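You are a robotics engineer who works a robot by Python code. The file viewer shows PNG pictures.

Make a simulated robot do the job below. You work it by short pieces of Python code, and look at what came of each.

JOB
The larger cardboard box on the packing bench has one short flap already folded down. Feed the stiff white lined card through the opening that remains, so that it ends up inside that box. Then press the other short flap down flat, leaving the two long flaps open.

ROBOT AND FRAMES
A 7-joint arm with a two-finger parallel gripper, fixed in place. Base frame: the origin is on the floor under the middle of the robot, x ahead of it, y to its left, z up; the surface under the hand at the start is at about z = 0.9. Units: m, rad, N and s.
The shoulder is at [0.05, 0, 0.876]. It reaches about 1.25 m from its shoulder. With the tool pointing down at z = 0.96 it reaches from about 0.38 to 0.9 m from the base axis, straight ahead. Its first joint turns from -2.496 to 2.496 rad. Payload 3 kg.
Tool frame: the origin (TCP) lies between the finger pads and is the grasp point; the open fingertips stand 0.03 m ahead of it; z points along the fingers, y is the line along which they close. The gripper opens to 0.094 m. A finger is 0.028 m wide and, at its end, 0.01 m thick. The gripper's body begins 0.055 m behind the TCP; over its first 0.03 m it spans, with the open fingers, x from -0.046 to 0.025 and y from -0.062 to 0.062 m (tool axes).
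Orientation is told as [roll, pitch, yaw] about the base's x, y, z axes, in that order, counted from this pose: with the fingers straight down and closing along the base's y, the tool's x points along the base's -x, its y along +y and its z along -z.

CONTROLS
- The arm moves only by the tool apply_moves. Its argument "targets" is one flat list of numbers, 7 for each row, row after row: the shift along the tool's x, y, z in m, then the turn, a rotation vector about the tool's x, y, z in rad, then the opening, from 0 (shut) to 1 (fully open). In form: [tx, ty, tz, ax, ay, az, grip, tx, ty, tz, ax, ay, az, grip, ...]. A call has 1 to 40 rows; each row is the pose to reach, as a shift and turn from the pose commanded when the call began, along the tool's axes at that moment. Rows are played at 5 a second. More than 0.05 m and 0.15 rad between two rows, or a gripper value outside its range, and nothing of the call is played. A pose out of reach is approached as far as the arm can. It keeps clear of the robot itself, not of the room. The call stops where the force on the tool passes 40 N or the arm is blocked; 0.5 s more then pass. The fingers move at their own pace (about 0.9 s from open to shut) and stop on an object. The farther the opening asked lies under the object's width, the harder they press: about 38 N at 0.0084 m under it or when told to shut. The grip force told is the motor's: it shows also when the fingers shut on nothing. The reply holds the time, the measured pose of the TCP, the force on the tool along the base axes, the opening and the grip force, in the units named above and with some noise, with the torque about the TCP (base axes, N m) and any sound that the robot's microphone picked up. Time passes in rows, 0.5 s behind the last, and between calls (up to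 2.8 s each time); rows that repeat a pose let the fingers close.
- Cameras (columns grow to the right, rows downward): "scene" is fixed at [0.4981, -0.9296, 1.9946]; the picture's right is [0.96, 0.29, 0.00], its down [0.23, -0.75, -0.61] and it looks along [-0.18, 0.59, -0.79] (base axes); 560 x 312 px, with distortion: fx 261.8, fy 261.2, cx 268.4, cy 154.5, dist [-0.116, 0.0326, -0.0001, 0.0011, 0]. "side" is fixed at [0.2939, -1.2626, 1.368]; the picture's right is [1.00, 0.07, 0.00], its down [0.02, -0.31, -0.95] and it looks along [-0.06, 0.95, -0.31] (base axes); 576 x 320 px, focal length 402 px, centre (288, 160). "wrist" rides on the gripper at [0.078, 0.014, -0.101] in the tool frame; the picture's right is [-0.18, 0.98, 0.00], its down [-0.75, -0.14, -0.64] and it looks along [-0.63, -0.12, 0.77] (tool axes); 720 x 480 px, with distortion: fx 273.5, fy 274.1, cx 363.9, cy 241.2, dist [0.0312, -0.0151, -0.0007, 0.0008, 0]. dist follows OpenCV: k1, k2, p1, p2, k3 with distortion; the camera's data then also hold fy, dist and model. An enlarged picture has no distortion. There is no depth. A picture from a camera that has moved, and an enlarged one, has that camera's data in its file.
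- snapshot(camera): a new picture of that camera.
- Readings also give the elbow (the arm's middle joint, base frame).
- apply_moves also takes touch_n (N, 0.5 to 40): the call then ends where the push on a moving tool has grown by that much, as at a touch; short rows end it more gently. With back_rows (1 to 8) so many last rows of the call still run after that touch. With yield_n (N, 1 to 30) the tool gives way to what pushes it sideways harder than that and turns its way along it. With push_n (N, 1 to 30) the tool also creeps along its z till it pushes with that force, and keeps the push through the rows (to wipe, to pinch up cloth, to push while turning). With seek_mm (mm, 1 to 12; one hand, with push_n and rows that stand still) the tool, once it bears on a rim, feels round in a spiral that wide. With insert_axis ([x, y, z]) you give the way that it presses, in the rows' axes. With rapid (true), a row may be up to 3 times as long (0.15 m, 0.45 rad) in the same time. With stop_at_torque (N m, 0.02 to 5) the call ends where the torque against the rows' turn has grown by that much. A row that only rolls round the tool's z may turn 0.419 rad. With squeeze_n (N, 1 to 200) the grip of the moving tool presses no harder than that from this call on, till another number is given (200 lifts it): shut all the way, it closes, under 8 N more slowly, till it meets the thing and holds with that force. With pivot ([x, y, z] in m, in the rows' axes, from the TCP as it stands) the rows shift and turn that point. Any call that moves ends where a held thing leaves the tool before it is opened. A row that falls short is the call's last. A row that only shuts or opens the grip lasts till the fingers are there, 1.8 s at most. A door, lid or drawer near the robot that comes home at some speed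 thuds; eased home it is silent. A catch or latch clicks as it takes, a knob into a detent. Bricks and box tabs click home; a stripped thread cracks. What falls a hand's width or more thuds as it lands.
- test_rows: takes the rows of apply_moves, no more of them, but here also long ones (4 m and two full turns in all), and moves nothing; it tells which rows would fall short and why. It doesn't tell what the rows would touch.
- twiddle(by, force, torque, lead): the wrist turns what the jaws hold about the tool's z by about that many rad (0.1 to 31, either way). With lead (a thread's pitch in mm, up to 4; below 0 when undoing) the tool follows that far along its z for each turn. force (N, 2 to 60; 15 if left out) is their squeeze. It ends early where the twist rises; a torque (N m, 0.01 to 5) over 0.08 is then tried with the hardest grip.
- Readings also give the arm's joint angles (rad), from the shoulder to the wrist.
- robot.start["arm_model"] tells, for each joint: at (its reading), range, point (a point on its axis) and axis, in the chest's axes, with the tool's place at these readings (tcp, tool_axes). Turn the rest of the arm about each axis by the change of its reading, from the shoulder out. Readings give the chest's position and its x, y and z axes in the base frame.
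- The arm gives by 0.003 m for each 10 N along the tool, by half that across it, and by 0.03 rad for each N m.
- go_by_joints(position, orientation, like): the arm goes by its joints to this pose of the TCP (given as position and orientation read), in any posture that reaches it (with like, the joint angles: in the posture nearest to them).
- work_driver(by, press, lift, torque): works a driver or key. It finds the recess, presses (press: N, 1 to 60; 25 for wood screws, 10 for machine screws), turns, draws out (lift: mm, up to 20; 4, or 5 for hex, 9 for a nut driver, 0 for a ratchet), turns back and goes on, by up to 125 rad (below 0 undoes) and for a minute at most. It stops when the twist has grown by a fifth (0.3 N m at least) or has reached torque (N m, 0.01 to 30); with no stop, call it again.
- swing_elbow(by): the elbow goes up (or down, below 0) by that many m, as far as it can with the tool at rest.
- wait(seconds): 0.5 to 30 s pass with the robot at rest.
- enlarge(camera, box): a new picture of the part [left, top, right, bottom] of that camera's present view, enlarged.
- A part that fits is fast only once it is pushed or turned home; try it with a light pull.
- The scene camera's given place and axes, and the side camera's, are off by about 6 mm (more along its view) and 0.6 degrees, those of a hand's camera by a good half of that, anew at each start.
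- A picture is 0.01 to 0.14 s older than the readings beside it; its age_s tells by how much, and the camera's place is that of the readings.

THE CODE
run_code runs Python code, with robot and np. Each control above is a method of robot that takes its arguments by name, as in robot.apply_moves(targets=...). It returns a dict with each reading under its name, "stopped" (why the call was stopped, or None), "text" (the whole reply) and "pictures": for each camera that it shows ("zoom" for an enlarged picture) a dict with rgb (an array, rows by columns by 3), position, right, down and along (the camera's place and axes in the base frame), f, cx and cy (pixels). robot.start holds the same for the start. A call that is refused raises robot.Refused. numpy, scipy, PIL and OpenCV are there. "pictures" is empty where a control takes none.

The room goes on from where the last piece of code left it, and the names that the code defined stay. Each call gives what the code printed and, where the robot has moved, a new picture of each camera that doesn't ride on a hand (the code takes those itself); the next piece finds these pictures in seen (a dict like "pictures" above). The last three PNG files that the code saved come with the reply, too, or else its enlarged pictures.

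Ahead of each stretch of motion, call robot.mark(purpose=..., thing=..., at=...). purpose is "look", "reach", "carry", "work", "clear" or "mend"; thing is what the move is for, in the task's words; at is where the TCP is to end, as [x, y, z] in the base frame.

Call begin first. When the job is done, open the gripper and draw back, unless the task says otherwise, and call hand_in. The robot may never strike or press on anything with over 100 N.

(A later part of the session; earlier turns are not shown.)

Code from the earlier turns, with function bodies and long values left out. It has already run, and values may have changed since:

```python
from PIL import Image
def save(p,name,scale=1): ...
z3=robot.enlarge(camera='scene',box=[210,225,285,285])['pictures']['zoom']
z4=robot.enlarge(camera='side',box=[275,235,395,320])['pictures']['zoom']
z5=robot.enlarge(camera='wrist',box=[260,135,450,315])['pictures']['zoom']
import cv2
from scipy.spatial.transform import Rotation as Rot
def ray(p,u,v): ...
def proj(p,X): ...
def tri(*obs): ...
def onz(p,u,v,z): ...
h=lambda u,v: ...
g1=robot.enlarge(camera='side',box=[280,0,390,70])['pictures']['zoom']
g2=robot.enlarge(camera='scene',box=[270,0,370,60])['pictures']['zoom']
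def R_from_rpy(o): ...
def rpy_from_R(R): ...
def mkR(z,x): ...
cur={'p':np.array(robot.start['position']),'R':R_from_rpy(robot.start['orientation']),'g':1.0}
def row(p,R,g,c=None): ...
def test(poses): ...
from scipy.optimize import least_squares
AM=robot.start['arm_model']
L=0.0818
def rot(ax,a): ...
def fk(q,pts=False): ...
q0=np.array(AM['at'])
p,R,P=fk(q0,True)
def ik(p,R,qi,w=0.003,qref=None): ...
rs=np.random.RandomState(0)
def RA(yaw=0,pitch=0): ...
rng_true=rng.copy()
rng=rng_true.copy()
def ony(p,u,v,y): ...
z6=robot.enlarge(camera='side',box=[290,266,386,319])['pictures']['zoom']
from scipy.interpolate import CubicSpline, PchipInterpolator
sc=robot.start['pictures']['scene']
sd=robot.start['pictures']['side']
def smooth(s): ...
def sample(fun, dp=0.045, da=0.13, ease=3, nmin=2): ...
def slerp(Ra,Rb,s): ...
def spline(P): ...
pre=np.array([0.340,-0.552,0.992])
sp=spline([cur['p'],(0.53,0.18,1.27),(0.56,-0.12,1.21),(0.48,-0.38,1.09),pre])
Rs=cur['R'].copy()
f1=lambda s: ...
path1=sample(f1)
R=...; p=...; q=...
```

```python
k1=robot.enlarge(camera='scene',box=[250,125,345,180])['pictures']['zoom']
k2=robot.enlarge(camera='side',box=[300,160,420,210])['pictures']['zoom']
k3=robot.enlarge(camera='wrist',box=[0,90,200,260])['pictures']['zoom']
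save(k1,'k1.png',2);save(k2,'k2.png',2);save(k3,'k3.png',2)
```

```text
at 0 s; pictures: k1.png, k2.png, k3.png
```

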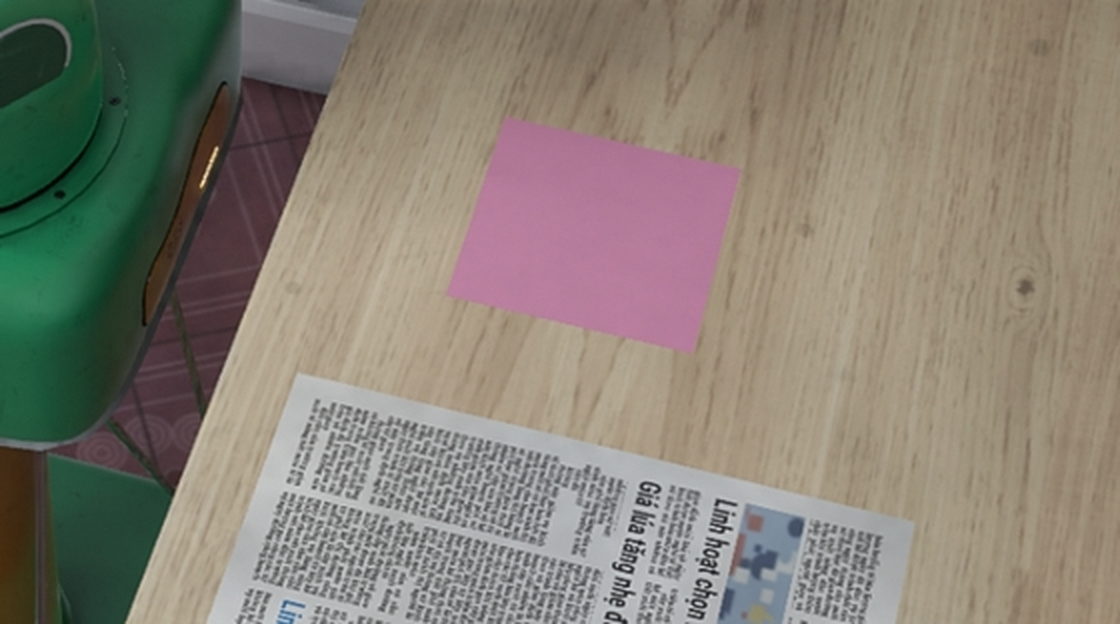

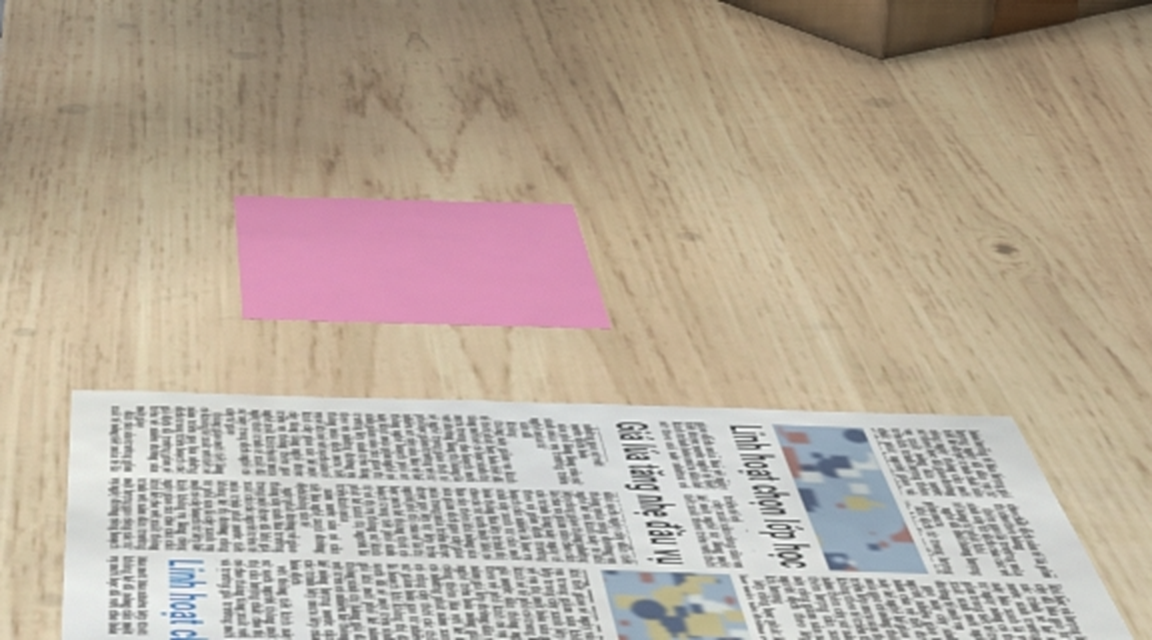

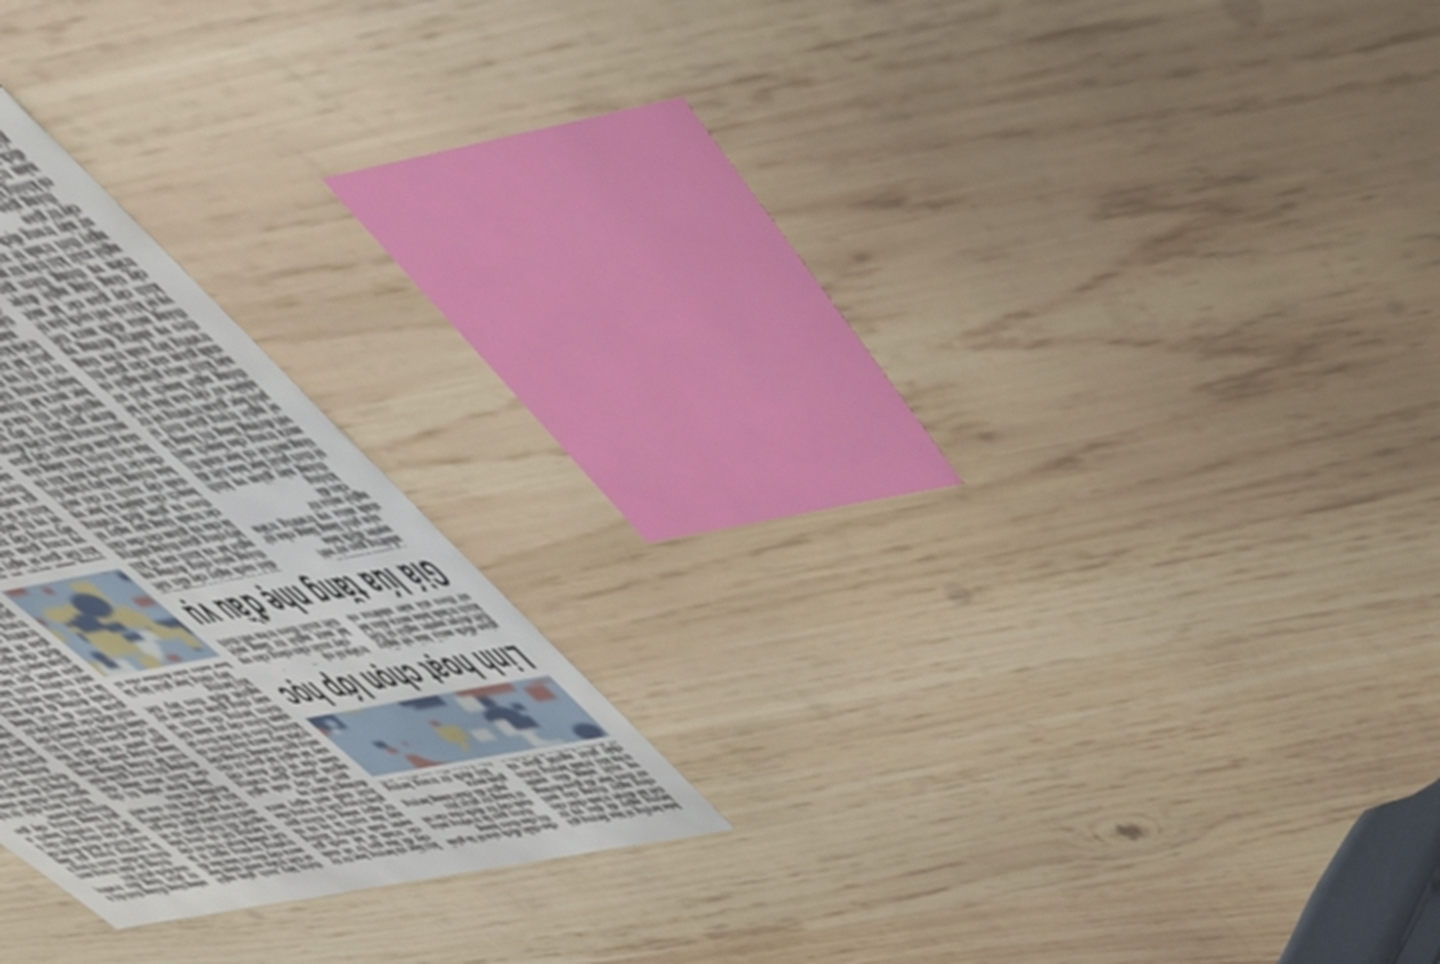

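```python
b1=robot.enlarge(camera='scene',box=[320,64,385,126])['pictures']['zoom']
b2=robot.enlarge(camera='side',box=[345,88,440,160])['pictures']['zoom']
save(b1,'b1.png',2);save(b2,'b2.png',2)
```

```text
at 0 s; pictures: b1.png, b2.png
```

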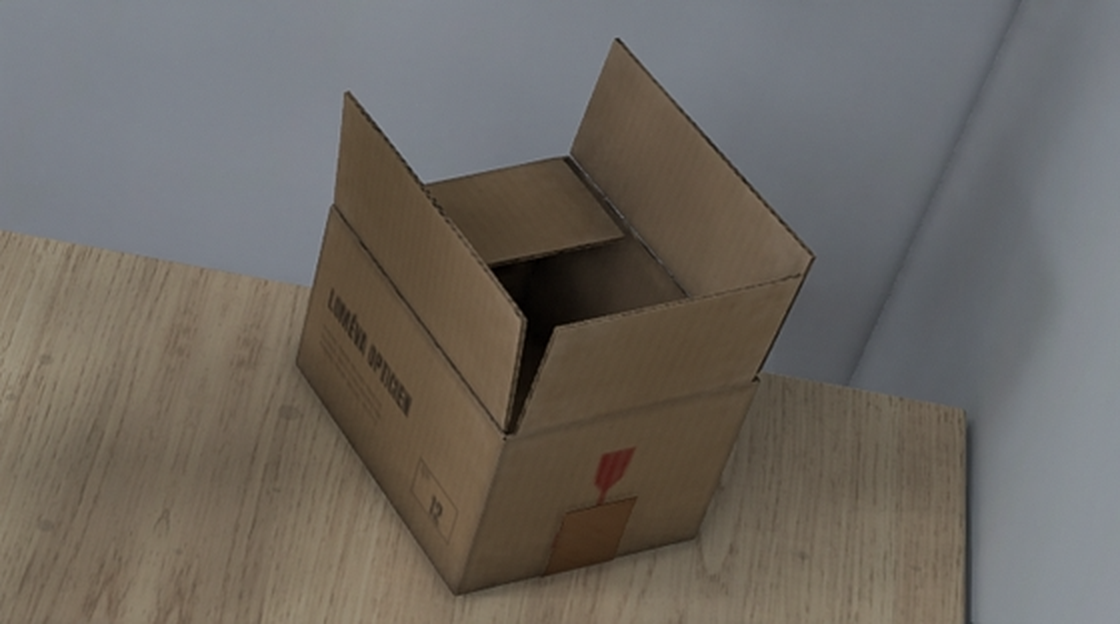

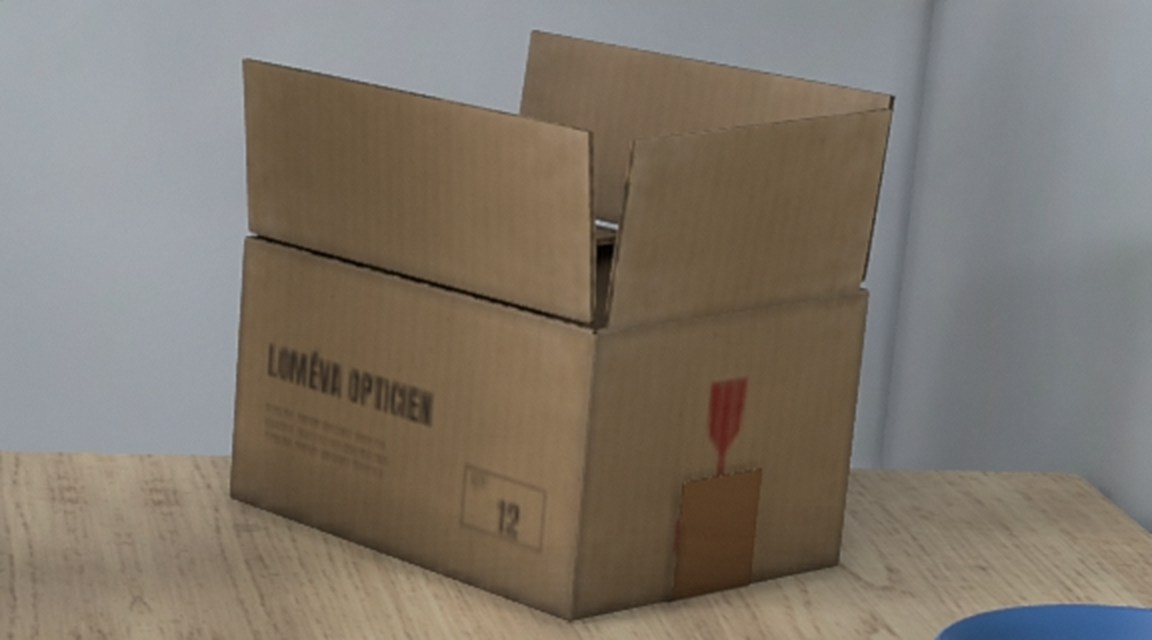

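```python
def camname(p):
    if np.allclose(p['position'],sc['position'],atol=1e-3):return 0
    if np.allclose(p['position'],sd['position'],atol=1e-3):return 1
    return 2
def corr(p,E):
    e=E[camname(p)];M=np.stack([p['right'],p['down'],p['along']],1)
    M2=M@Rot.from_rotvec(e[3:]).as_matrix()
    q={k:v for k,v in p.items()};q.update(position=np.array(p['position'])+M@e[:3],right=M2[:,0],down=M2[:,1],along=M2[:,2]);return q
def o2(p,u,v,s=1.0): return (p,*h(u,v),s)
PT={
'p1':[o2(k1,507,118),o2(k2,235,196),o2(k3,684,97)],
'p2':[o2(k1,740,170),o2(k2,574,205),o2(k3,962,483)],
'p3':[o2(k1,693,353),o2(k2,611,329),o2(k3,650,543)],
'p4':[o2(k1,447,295),o2(k2,243,318),o2(k3,324,179)],
'n1':[o2(k1,299,374),o2(k2,72,390)],
'n2':[o2(k1,914,521),o2(k2,1007,416),o2(k3,733,828)],
'kn':[o2(k1,1025,287),o2(k2,1004,248),o2(k3,1129,831)],
'botA':[o2(b1,296,362),o2(b2,230,496),o2(z5,694,63)],
'botB':[o2(b1,456,595),o2(b2,571,620)],
'botC':[o2(b1,697,538),o2(b2,839,564)],
'rimA':[o2(b1,331,206),o2(b2,245,237),o2(z5,675,246)],
'rimB':[o2(b1,505,439),o2(b2,596,334)],
'rimC':[o2(b1,760,381),o2(b2,868,290)],
'L1A':[o2(b1,346,92),o2(b2,245,59),o2(z5,617,427)],
'L1B':[o2(b1,525,319),o2(b2,591,131)],
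'SB':[o2(b1,554,327),o2(b2,634,140)],
'SC':[o2(b1,803,275),o2(b2,890,109)],
'L2D':[o2(b1,617,38),o2(b2,534,30),o2(z5,1124,822)],
'L2C':[o2(b1,814,257),o2(b2,892,96)],
'FD':[o2(b1,624,236),o2(z5,858,714)],
's1':[o2(z3,723,231),o2(z4,767,151)],'s2':[o2(z3,642,491),o2(z4,820,412)],
'f1':[o2(g1,544,569),o2(g2,514,517)],'f2':[o2(g1,609,571),o2(g2,563,525)],
}
for i,(a,b) in enumerate(zip([(478,114),(657,169),(549,500),(356,436)],[(306,94),(625,104),(667,438),(283,421)])):
    PT['c%d'%i]=[o2(z3,*a),o2(z4,*b)]
KN={'f1':(np.array([0.3621,0.401,1.2403]),0.002),'f2':(np.array([0.3901,0.401,1.2403]),0.002)}
GR=[['p1','p2','p3','p4','n1','n2','kn','botA','botB','botC'],['c0','c1','c2','c3'],['rimA','rimB','rimC']]
def bundle():
    names=list(PT);X0=np.array([tri(*[o[:3] for o in PT[n]])[0] if len(PT[n])>1 else KN[n][0] for n in names])
    sig=np.array([[.004,.004,.008,.007,.007,.007]]*2+[[.002,.002,.004,.004,.004,.004]])
    def f(x):
        E=x[:18].reshape(3,6);X=dict(zip(names,x[18:].reshape(-1,3)));r=list((E/sig).ravel());cache={}
        for n in names:
            for p,u,v,s in PT[n]:
                if id(p) not in cache:cache[id(p)]=corr(p,E)
                r+=list((proj(cache[id(p)],X[n])[0]-[u,v])/s)
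        for n,(k,s) in KN.items():r+=list((X[n]-k)/s)
        for g in GR:
            z=np.array([X[n][2] for n in g]);r+=list((z-z.mean())/0.0007)
        return np.array(r)
    s=least_squares(f,np.r_[np.zeros(18),X0.ravel()],x_scale=0.01)
    cov=np.linalg.inv(s.jac.T@s.jac);sd_=np.sqrt(np.diag(cov))[18:].reshape(-1,3)
    print('rms',np.sqrt(np.mean(s.fun**2)),'max',abs(s.fun).max())
    E=s.x[:18].reshape(3,6);print(E)
    X=dict(zip(names,s.x[18:].reshape(-1,3)))
    for n,d in zip(names,sd_):print(n,X[n],d)
    return E,X
E,X=bundle()
```

```text
rms 0.30066487947388304 max 0.9961009349134543
[[-0.001   0.0008 -0.0059 -0.0035 -0.0047  0.0016]
 [-0.0009 -0.0022  0.0052 -0.0005  0.0043 -0.0018]
 [-0.0001 -0.002  -0.0004 -0.0007  0.0004 -0.0034]]
p1 [0.3373 0.0488 0.9005] [0.0016 0.0021 0.0019]
p2 [0.4569 0.0481 0.9005] [0.0016 0.0021 0.0019]
p3 [ 0.457  -0.0703  0.9004] [0.0017 0.0023 0.0019]
p4 [ 0.3373 -0.0704  0.9008] [0.0017 0.0023 0.0019]
n1 [ 0.2823 -0.1358  0.9007] [0.0018 0.0026 0.002 ]
n2 [ 0.5708 -0.1355  0.9006] [0.0019 0.0024 0.002 ]
kn [0.6009 0.0149 0.9004] [0.0019 0.0022 0.002 ]
botA [0.4698 0.4131 0.9011] [0.0016 0.002  0.002 ]
botB [0.598  0.2285 0.9007] [0.0019 0.0028 0.002 ]
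botC [0.7347 0.3217 0.9007] [0.0022 0.0031 0.002 ]
rimA [0.4695 0.4132 1.0271] [0.0015 0.0018 0.0017]
rimB [0.5979 0.2276 1.0269] [0.0018 0.0027 0.0018]
rimC [0.7338 0.3209 1.0271] [0.0021 0.0031 0.0018]
L1A [0.4651 0.406  1.1127] [0.0014 0.0017 0.0016]
L1B [0.5885 0.2263 1.1122] [0.0017 0.0031 0.0018]
SB [0.6059 0.228  1.1086] [0.0017 0.0031 0.0019]
SC [0.7324 0.3134 1.1085] [0.0021 0.0034 0.002 ]
L2D [0.6134 0.5074 1.1126] [0.0018 0.0021 0.0017]
L2C [0.7364 0.3267 1.1119] [0.0021 0.0035 0.002 ]
FD [0.6471 0.4348 1.0271] [0.002  0.002  0.0021]
s1 [ 0.3813 -0.6324  0.9921] [0.0021 0.0036 0.0023]
s2 [ 0.3814 -0.7311  0.9922] [0.0023 0.0039 0.0024]
f1 [0.3629 0.4008 1.2408] [0.0013 0.0017 0.0014]
f2 [0.3913 0.401  1.2404] [0.0013 0.0017 0.0014]
c0 [ 0.2735 -0.6176  0.9943] [0.0021 0.0037 0.0022]
c1 [ 0.3493 -0.6176  0.9944] [0.0021 0.0036 0.0022]
c2 [ 0.3497 -0.7443  0.9942] [0.0023 0.0039 0.0023]
c3 [ 0.2736 -0.7444  0.9945] [0.0023 0.004  0.0023]
at 0 s; pictures: none, as the robot has not moved
```

```python
def play(poses,**kw):
    t=[]
    for p,R,g in poses:t+=row(p,R,g)
    r=robot.apply_moves(targets=[float(x) for x in t],**kw)
    if r['stopped'] is None:
        cur.update(p=np.array(poses[-1][0],float),R=poses[-1][1].copy(),g=poses[-1][2])
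    else:
        cur.update(p=np.array(r['position']),R=R_from_rpy(r['orientation']),g=poses[-1][2])
    print(r['text'])
    print('err',np.array(r['position'])-cur['p'],Rot.from_matrix(R_from_rpy(r['orientation'])@cur['R'].T).as_rotvec())
    return r
pre=np.array([0.325,-0.565,0.998])
sp=spline([cur['p'],(0.53,0.18,1.27),(0.56,-0.12,1.21),(0.475,-0.385,1.09),pre])
f1=lambda s:(sp(s),slerp(Rs,RA(0,0),smooth(s/0.85)),1-0.65*smooth((s-.2)/.6))
path1=sample(f1)
t=test(path1+[((0.3115,-0.5996,0.9945),RA(0,0),.35)]);print(len(path1),t['text'])
if 'every row' in t['text']:
    robot.mark(purpose='reach',thing='stiff white lined card',at=[0.3115,-0.5996,0.9945])
    r=play(path1)
    w1=robot.snapshot(camera='wrist')['pictures']['wrist'];save(w1,'w1.png',2)
    a1=robot.enlarge(camera='scene',box=[210,210,285,280])['pictures']['zoom'];save(a1,'a1.png',2)
    a2=robot.enlarge(camera='side',box=[275,215,395,305])['pictures']['zoom'];save(a2,'a2.png',2)
```

```text
30 every row is in reach
t: 6.5
position: [0.3241, -0.5657, 0.9974]
orientation: [-1.572, 0.002, -0.003]
wrist_force: [-0.4, 0.7, -0.1]
ft_torque: [0.03, 0.01, 0.02]
gripper_width: 0.0328
grip_force: 0.0
joint angles: [0.757, 0.222, -0.398, 0.641, -1.955, 0.356, 1.99]
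elbow: [0.4099, -0.1613, 1.1932]
joints allow a turn about the tool's z of: [1.047, -5.061]
chest position: [0.0005, -0.0002, 0.9597]
chest axes: [[1.0, -0.0004, -0.0001], [0.0004, 1.0, 0.0], [0.0001, 0.0, 1.0]]
err [-0.0009 -0.0007 -0.0006] [-0.0012  0.002  -0.003 ]
at 7 s; pictures: scene, side, w1.png, a1.png, a2.png
```

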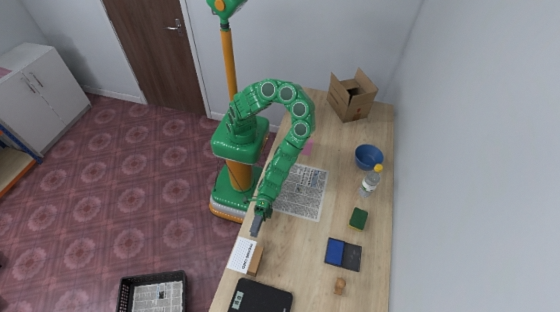

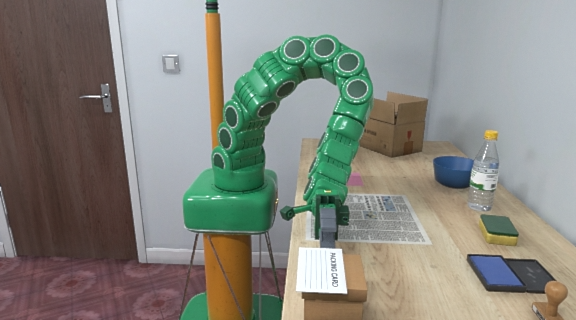

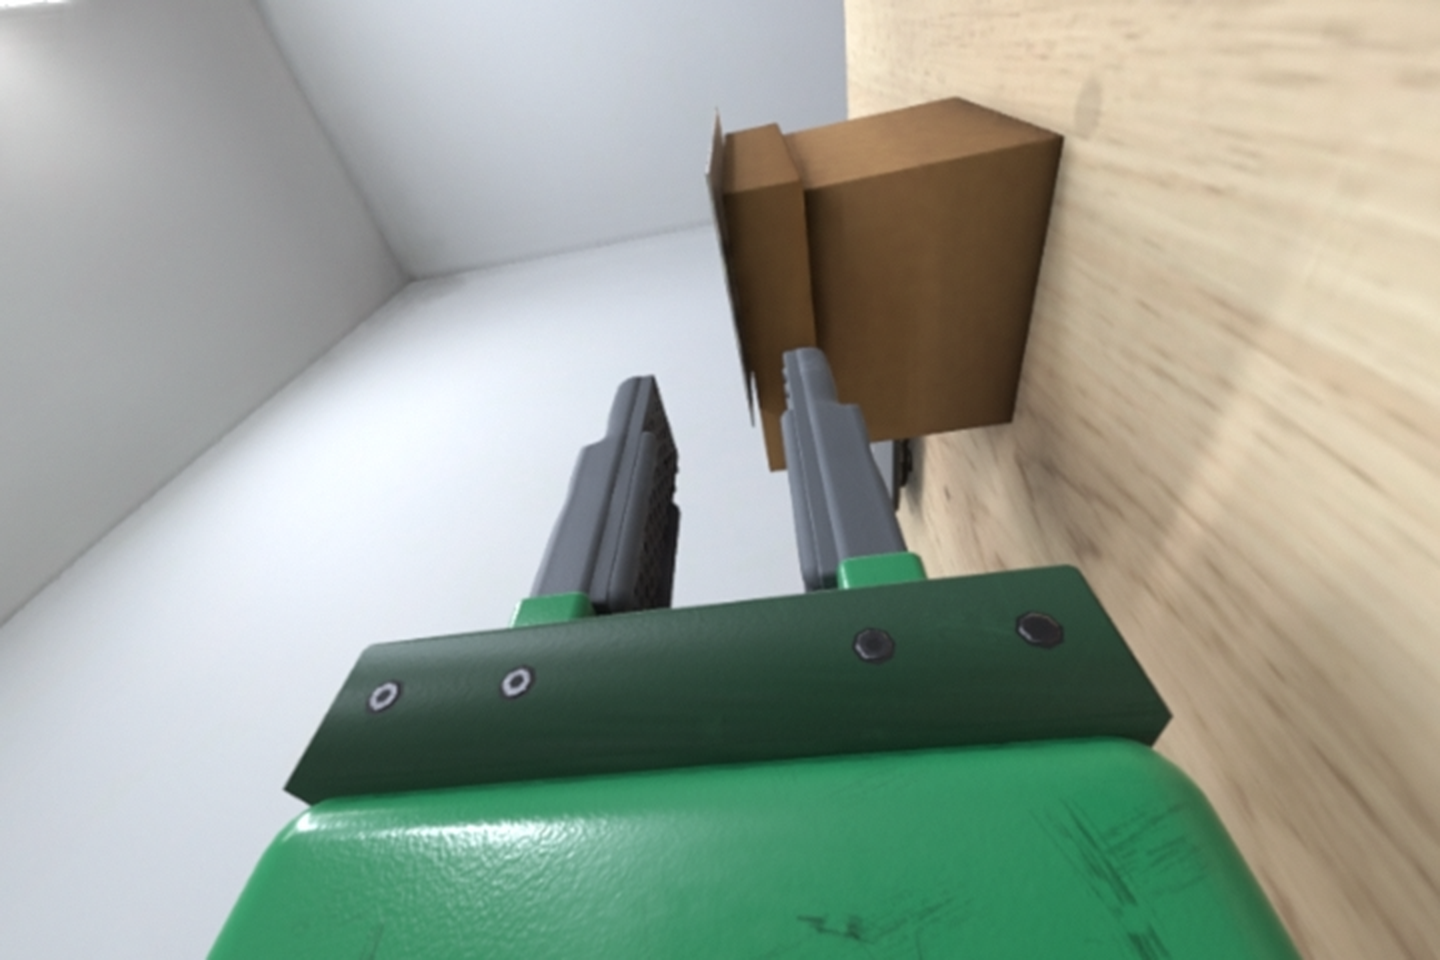

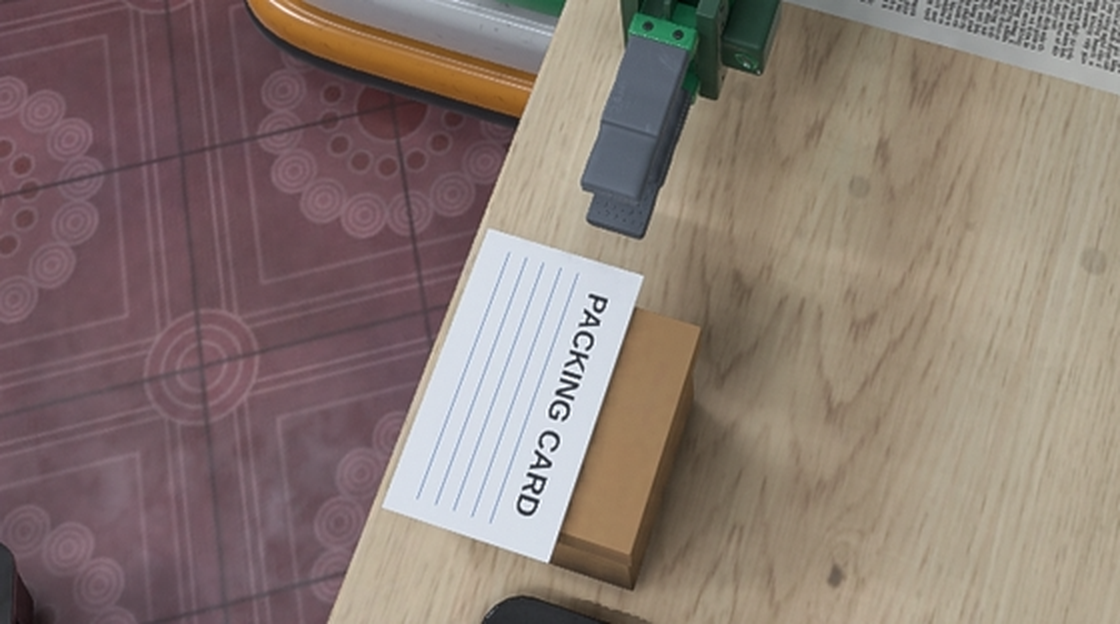

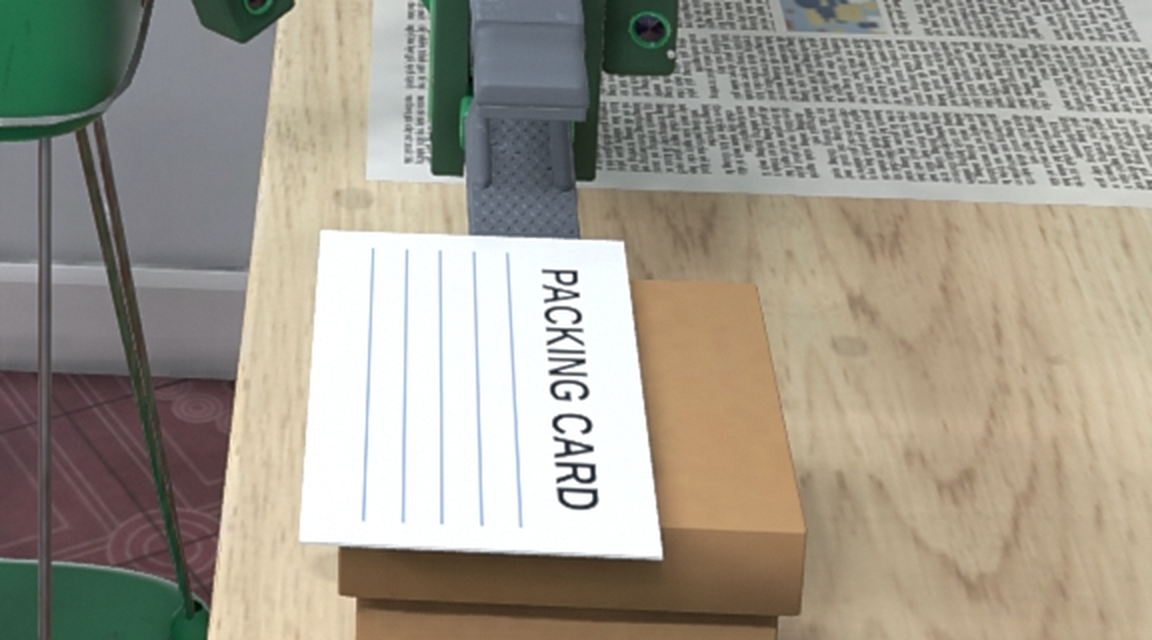

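```python
a3=robot.enlarge(camera='wrist',box=[290,40,440,250])['pictures']['zoom']
def draw(p,pts,name,s=2):
    im=cv2.resize(np.asarray(p['rgb']).astype(np.uint8),None,fx=s,fy=s,interpolation=cv2.INTER_CUBIC)
    for u,v in proj(corr(p,E),np.array(pts)):
        cv2.circle(im,(int(round((u+.5)*s-.5)),int(round((v+.5)*s-.5))),5,(255,0,0),1)
    Image.fromarray(im).save(name)
tp=np.array(r['position']);tR=R_from_rpy(r['orientation'])
tips=[tp+tR@np.array([a*0.014,b*0.0164,0.03]) for a in(1,-1) for b in(-1,1)]
pts=[X[k] for k in('c0','c1','c2','c3','s1')]+tips
draw(a3,pts,'a3.png');draw(a1,pts,'a1d.png');draw(a2,pts,'a2d.png')
print(proj(corr(a3,E),np.array(pts))*2+.5)
print(tri((corr(a1,E),*h(582,188)),(corr(a2,E),*h(477,118))),tri((corr(a1,E),*h(636,204)),(corr(a2,E),*h(586,121))),tips)
```

```text
[[667.5989 213.9717]
 [773.7364 798.2631]
 [756.9711 473.6874]
 [689.4857  66.1394]
 [813.3464 901.9398]
 [556.9071 649.2504]
 [846.5719 600.501 ]
 [614.4439 845.8871]
 [872.9797 807.4634]]
(array([ 0.3125, -0.5942,  1.0151]), [0.0002, 0.0002]) (array([ 0.3396, -0.5946,  1.0157]), [0.0011, 0.0011]) [array([ 0.31  , -0.5956,  1.0139]), array([ 0.31  , -0.5957,  0.9811]), array([ 0.338 , -0.5957,  1.0138]), array([ 0.338 , -0.5958,  0.981 ])]
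at 7 s; pictures: a3.png, a1d.png, a2d.png
```

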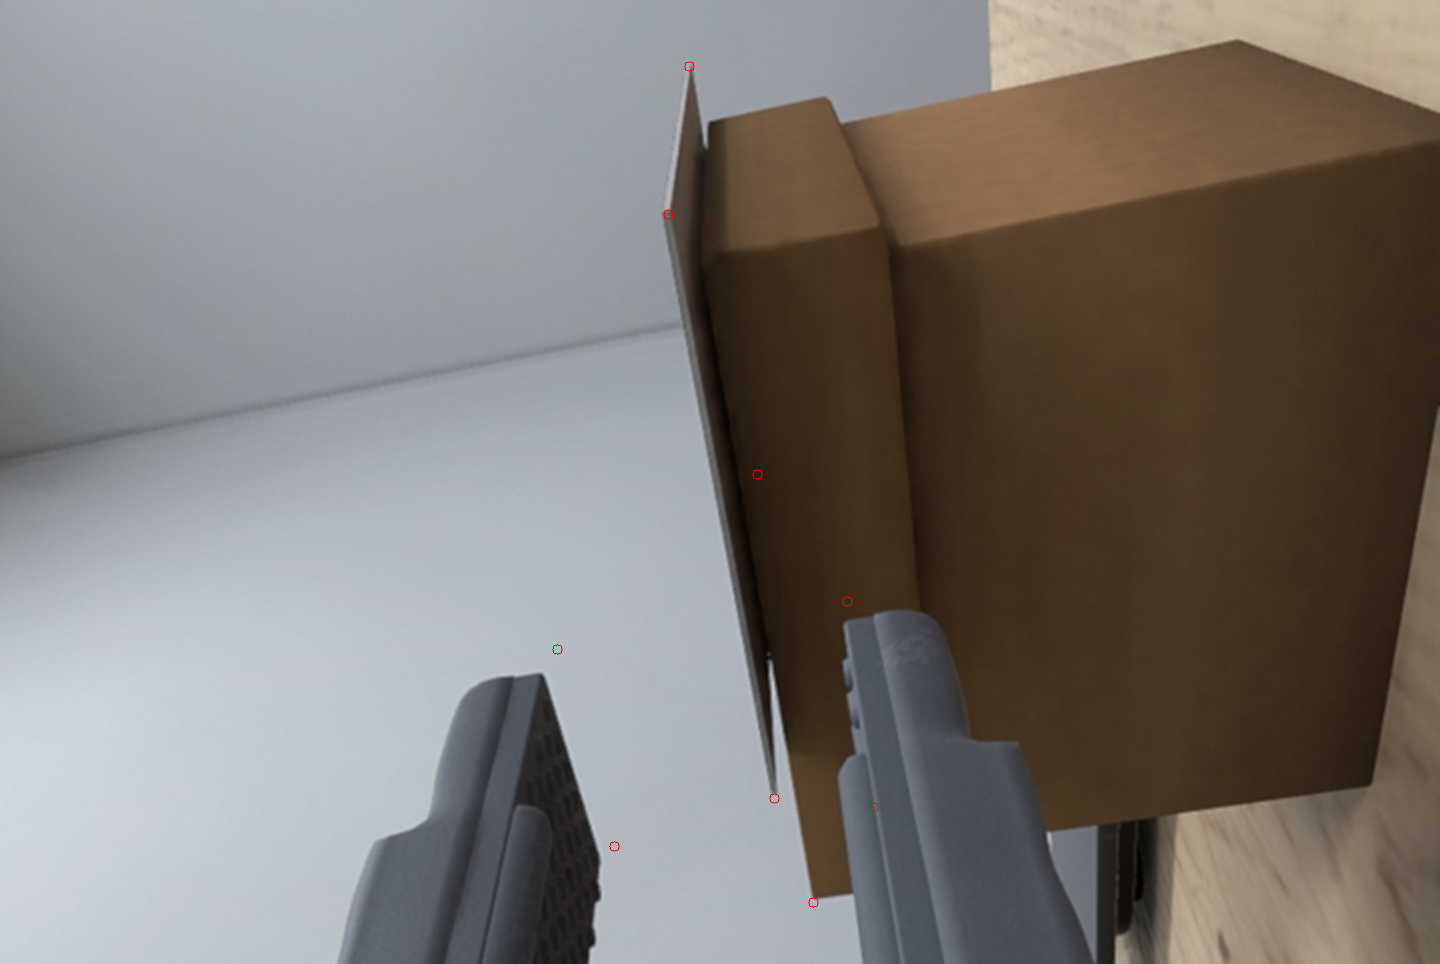

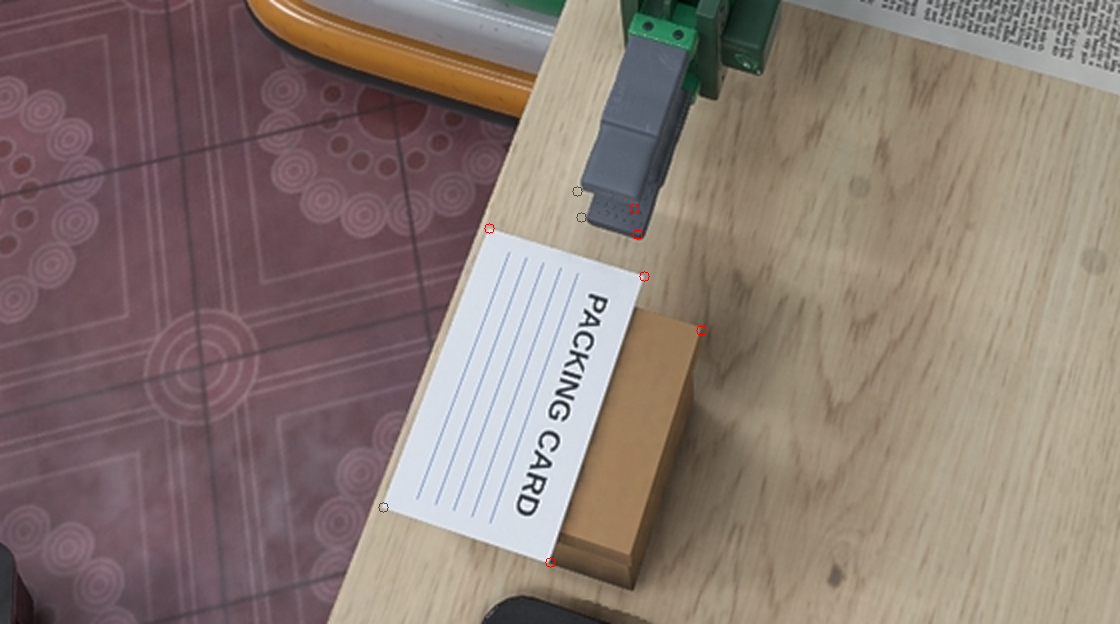

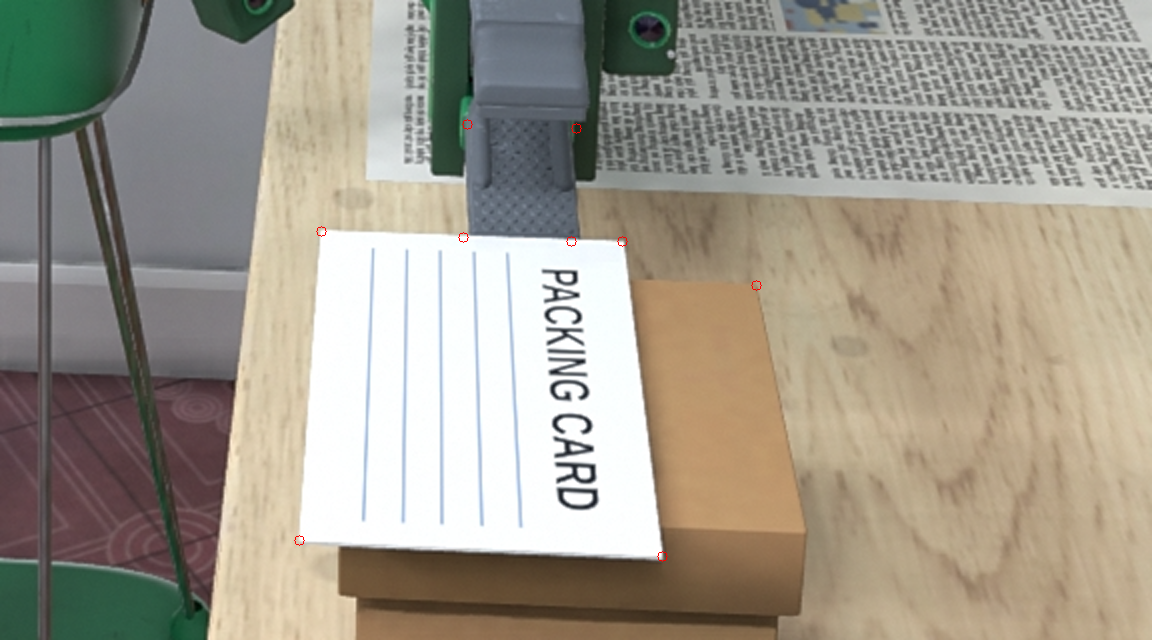

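```python
def line(p1,R1,g1,**kw):
    p0,Ra,g0=cur['p'].copy(),cur['R'].copy(),cur['g'];p1=np.array(p1,float)
    return sample(lambda s:(p0+(p1-p0)*s,slerp(Ra,R1,s),g0+(g1-g0)*s),**kw)
gp=np.array([0.3105,-0.6000,0.9945])
path=line(gp,RA(),0.24,dp=0.012,ease=1)
print(len(path),test(path)['text'])
robot.mark(purpose='reach',thing='stiff white lined card',at=gp.tolist())
r=play(path)
a3=robot.enlarge(camera='wrist',box=[290,80,440,290])['pictures']['zoom']
a1=robot.enlarge(camera='scene',box=[215,215,275,275])['pictures']['zoom']
tp=np.array(r['position']);tR=R_from_rpy(r['orientation'])
tips=[tp+tR@np.array([a*0.014,b*r['gripper_width']/2,0.03]) for a in(1,-1) for b in(-1,1)]
pts=[X[k] for k in('c0','c1','c2','c3','s1')]+tips
draw(a3,pts,'a3.png');draw(a1,pts,'a1d.png')
```

```text
5 every row is in reach
t: 7.8
position: [0.3096, -0.5999, 0.9943]
orientation: [-1.572, 0.001, -0.005]
wrist_force: [0.6, -0.5, -0.4]
ft_torque: [-0.02, -0.03, 0.05]
gripper_width: 0.0241
grip_force: 0.0
joint angles: [0.873, 0.225, -0.415, 0.623, -2.019, 0.356, 1.997]
elbow: [0.4026, -0.1946, 1.1896]
joints allow a turn about the tool's z of: [1.571, -5.061]
chest position: [0.0004, -0.0002, 0.9597]
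chest axes: [[1.0, -0.0004, -0.0001], [0.0004, 1.0, 0.0], [0.0001, 0.0, 1.0]]
err [-0.0009  0.0001 -0.0002] [-0.0012  0.001  -0.005 ]
at 8 s; pictures: scene, side, a3.png, a1d.png
```

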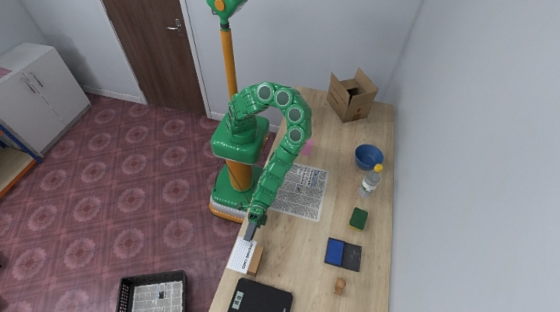

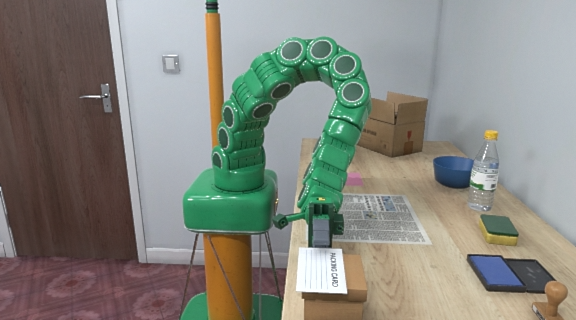

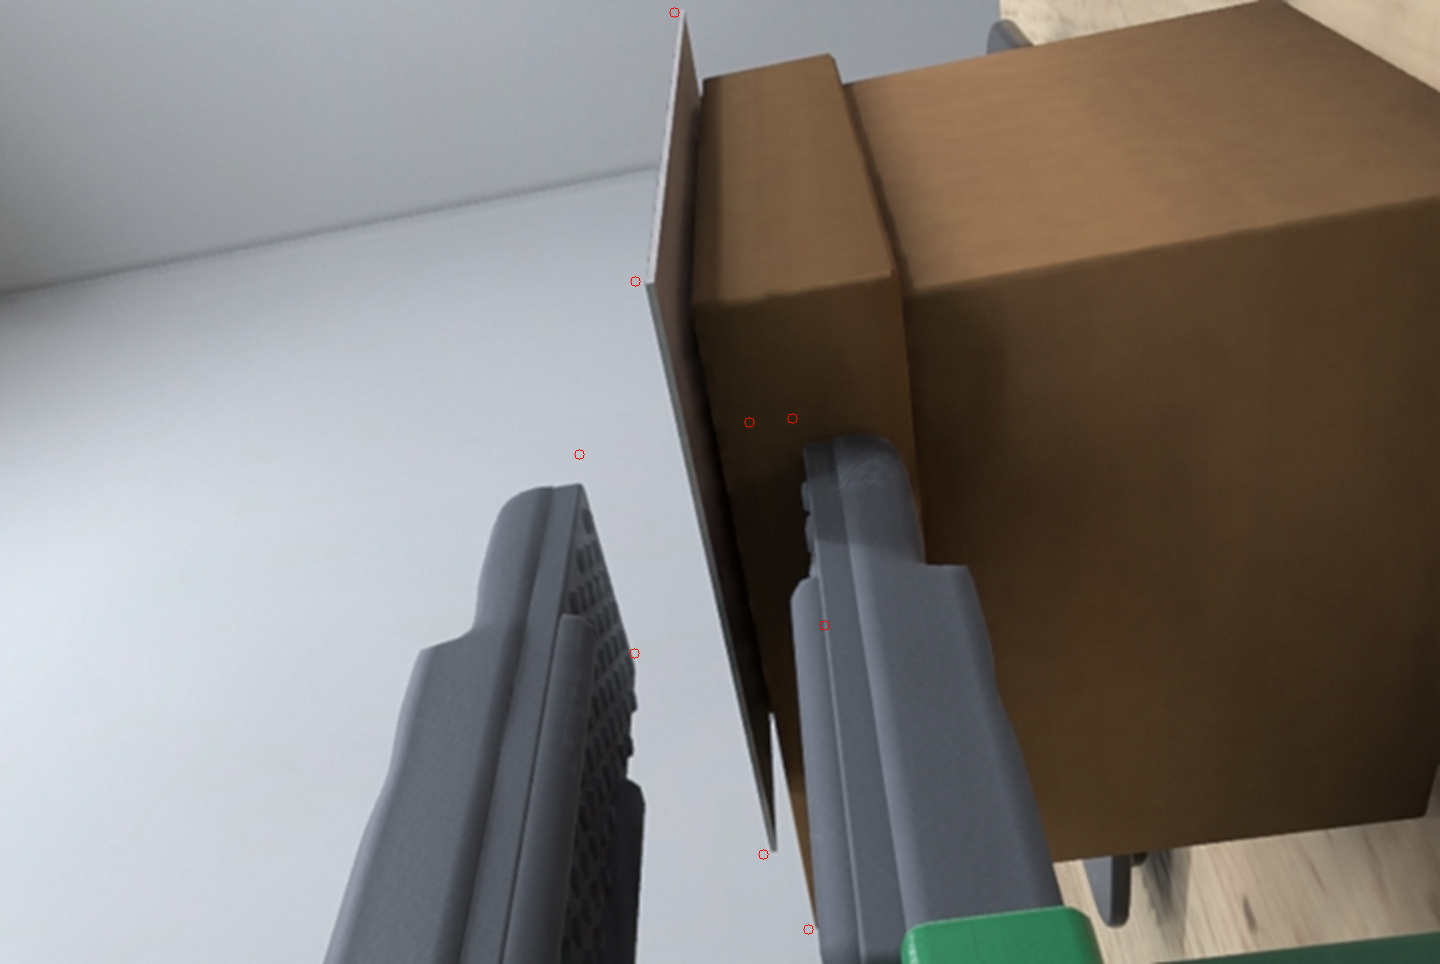

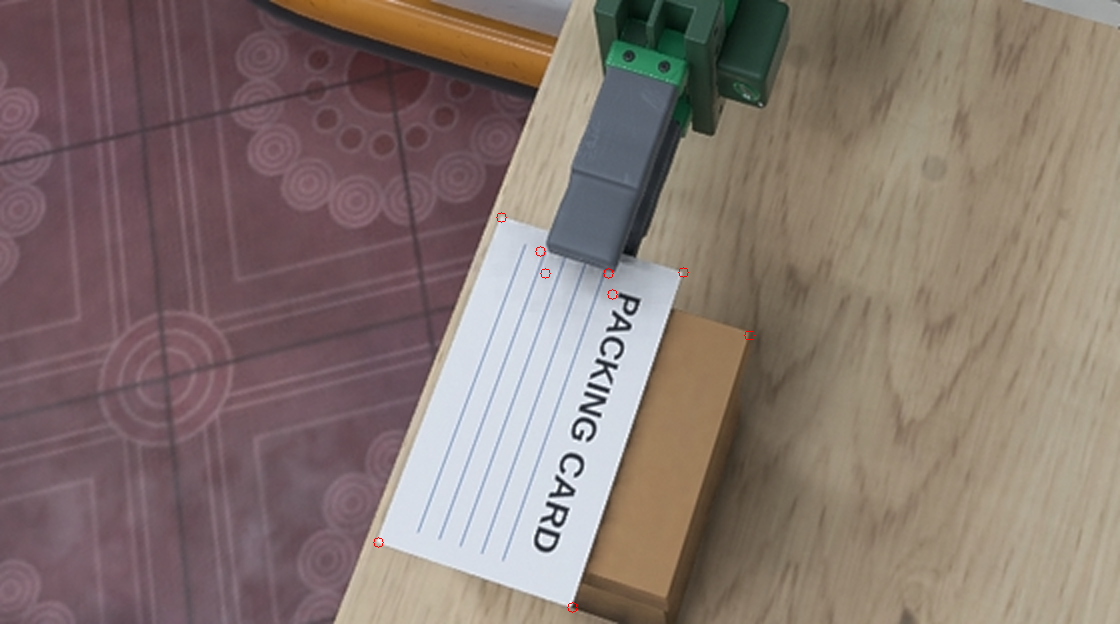

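```python
O=X['rimB'].copy();O[2]=0
U=X['rimA']-X['rimB'];U[2]=0;U/=np.linalg.norm(U);Z=np.array([0,0,1.]);V=np.cross(U,Z)
def bw(u,v,z): return O+U*u+V*v+Z*z
def wb(p): p=np.array(p)-O;return np.stack([p@U,p@V,p@Z],-1)
for k in ('rimA','rimC','L1A','L1B','SB','SC','L2D','L2C','FD'):print(k,wb(X[k]))
def RB(th): th=np.radians(th);return mkR(-np.cos(th)*Z-np.sin(th)*U,-V)
lift=np.array([0.320,-0.596,1.035])
above=bw(0.136,0.102,1.275)
sp2=spline([lift,(0.45,-0.43,1.17),(0.56,-0.11,1.27),(0.60,0.18,1.30),above])
f2=lambda s:(sp2(s),slerp(RA(),RB(27),smooth(s)),0.0)
path2=sample(f2)
fin=bw(0.03,0.102,0.908)-0.146*RB(27)[:,2]
print(len(path2),fin,test([(lift,RA(),0)]+path2+[(fin,RB(27),0)])['text'])
robot.mark(purpose='reach',thing='stiff white lined card',at=gp.tolist())
r=play([(gp,RA(),0.0)])
if r['gripper_width']<0.004 and np.linalg.norm(r['wrist_force'])<8:
    robot.mark(purpose='carry',thing='stiff white lined card',at=fin.tolist())
    r=play(line(lift,RA(),0.0,dp=0.016,ease=1))
w2=robot.snapshot(camera='wrist')['pictures']['wrist'];save(w2,'w2.png',2)
a1=robot.enlarge(camera='scene',box=[210,210,285,280])['pictures']['zoom'];save(a1,'a1.png',2)
a2=robot.enlarge(camera='side',box=[275,205,395,305])['pictures']['zoom'];save(a2,'a2.png',2)
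```

```text
rimA [0.2256 0.     1.0271]
rimC [-0.0006  0.1648  1.0271]
L1A [ 0.2222 -0.0078  1.1127]
L1B [ 0.0042 -0.0084  1.1122]
SB [-0.0043  0.0068  1.1086]
SC [-0.0059  0.1594  1.1085]
L2D [0.2213 0.1719 1.1126]
L2C [0.0026 0.1703 1.1119]
FD [0.1424 0.1583 1.0271]
28 [0.627  0.3648 1.0381] would fall short: row 27, 28, 29 (row 27: joint 6 at its end (1 is at the shoulder); short by 0.017 m and 0.0 rad; another posture of the arm reaches the last pose)
t: 8.7
position: [0.3097, -0.5999, 0.9947]
orientation: [-1.574, -0.001, 0.005]
wrist_force: [0.1, -0.6, 0.1]
mean force: [0.06, 0.15, 0.04]
ft_torque: [0.01, 0.01, 0.0]
gripper_width: 0.0013
grip_force: 38.4
joint angles: [0.873, 0.225, -0.415, 0.625, -2.033, 0.358, 2.009]
elbow: [0.3988, -0.1928, 1.1907]
joints allow a turn about the tool's z of: [1.571, -5.061]
chest position: [0.0004, -0.0002, 0.9597]
chest axes: [[1.0, -0.0004, -0.0001], [0.0004, 1.0, 0.0], [0.0001, 0.0, 1.0]]
err [-0.0008  0.0001  0.0002] [-0.0032 -0.001   0.005 ]
t: 9.9
position: [0.321, -0.5981, 1.0342]
orientation: [-1.574, -0.001, 0.005]
wrist_force: [-0.5, -0.7, 0.8]
ft_torque: [-0.02, 0.03, 0.02]
gripper_width: 0.0013
grip_force: 38.6
joint angles: [0.864, 0.192, -0.438, 0.621, -2.035, 0.321, 1.96]
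elbow: [0.3967, -0.1696, 1.2184]
joints allow a turn about the tool's z of: [1.745, -5.061]
chest position: [0.0004, -0.0002, 0.9597]
chest axes: [[1.0, -0.0004, -0.0001], [0.0004, 1.0, 0.0], [0.0001, 0.0, 1.0]]
err [ 0.001  -0.0021 -0.0008] [-0.0032 -0.001   0.005 ]
at 10 s; pictures: scene, side, w2.png, a1.png, a2.png
```

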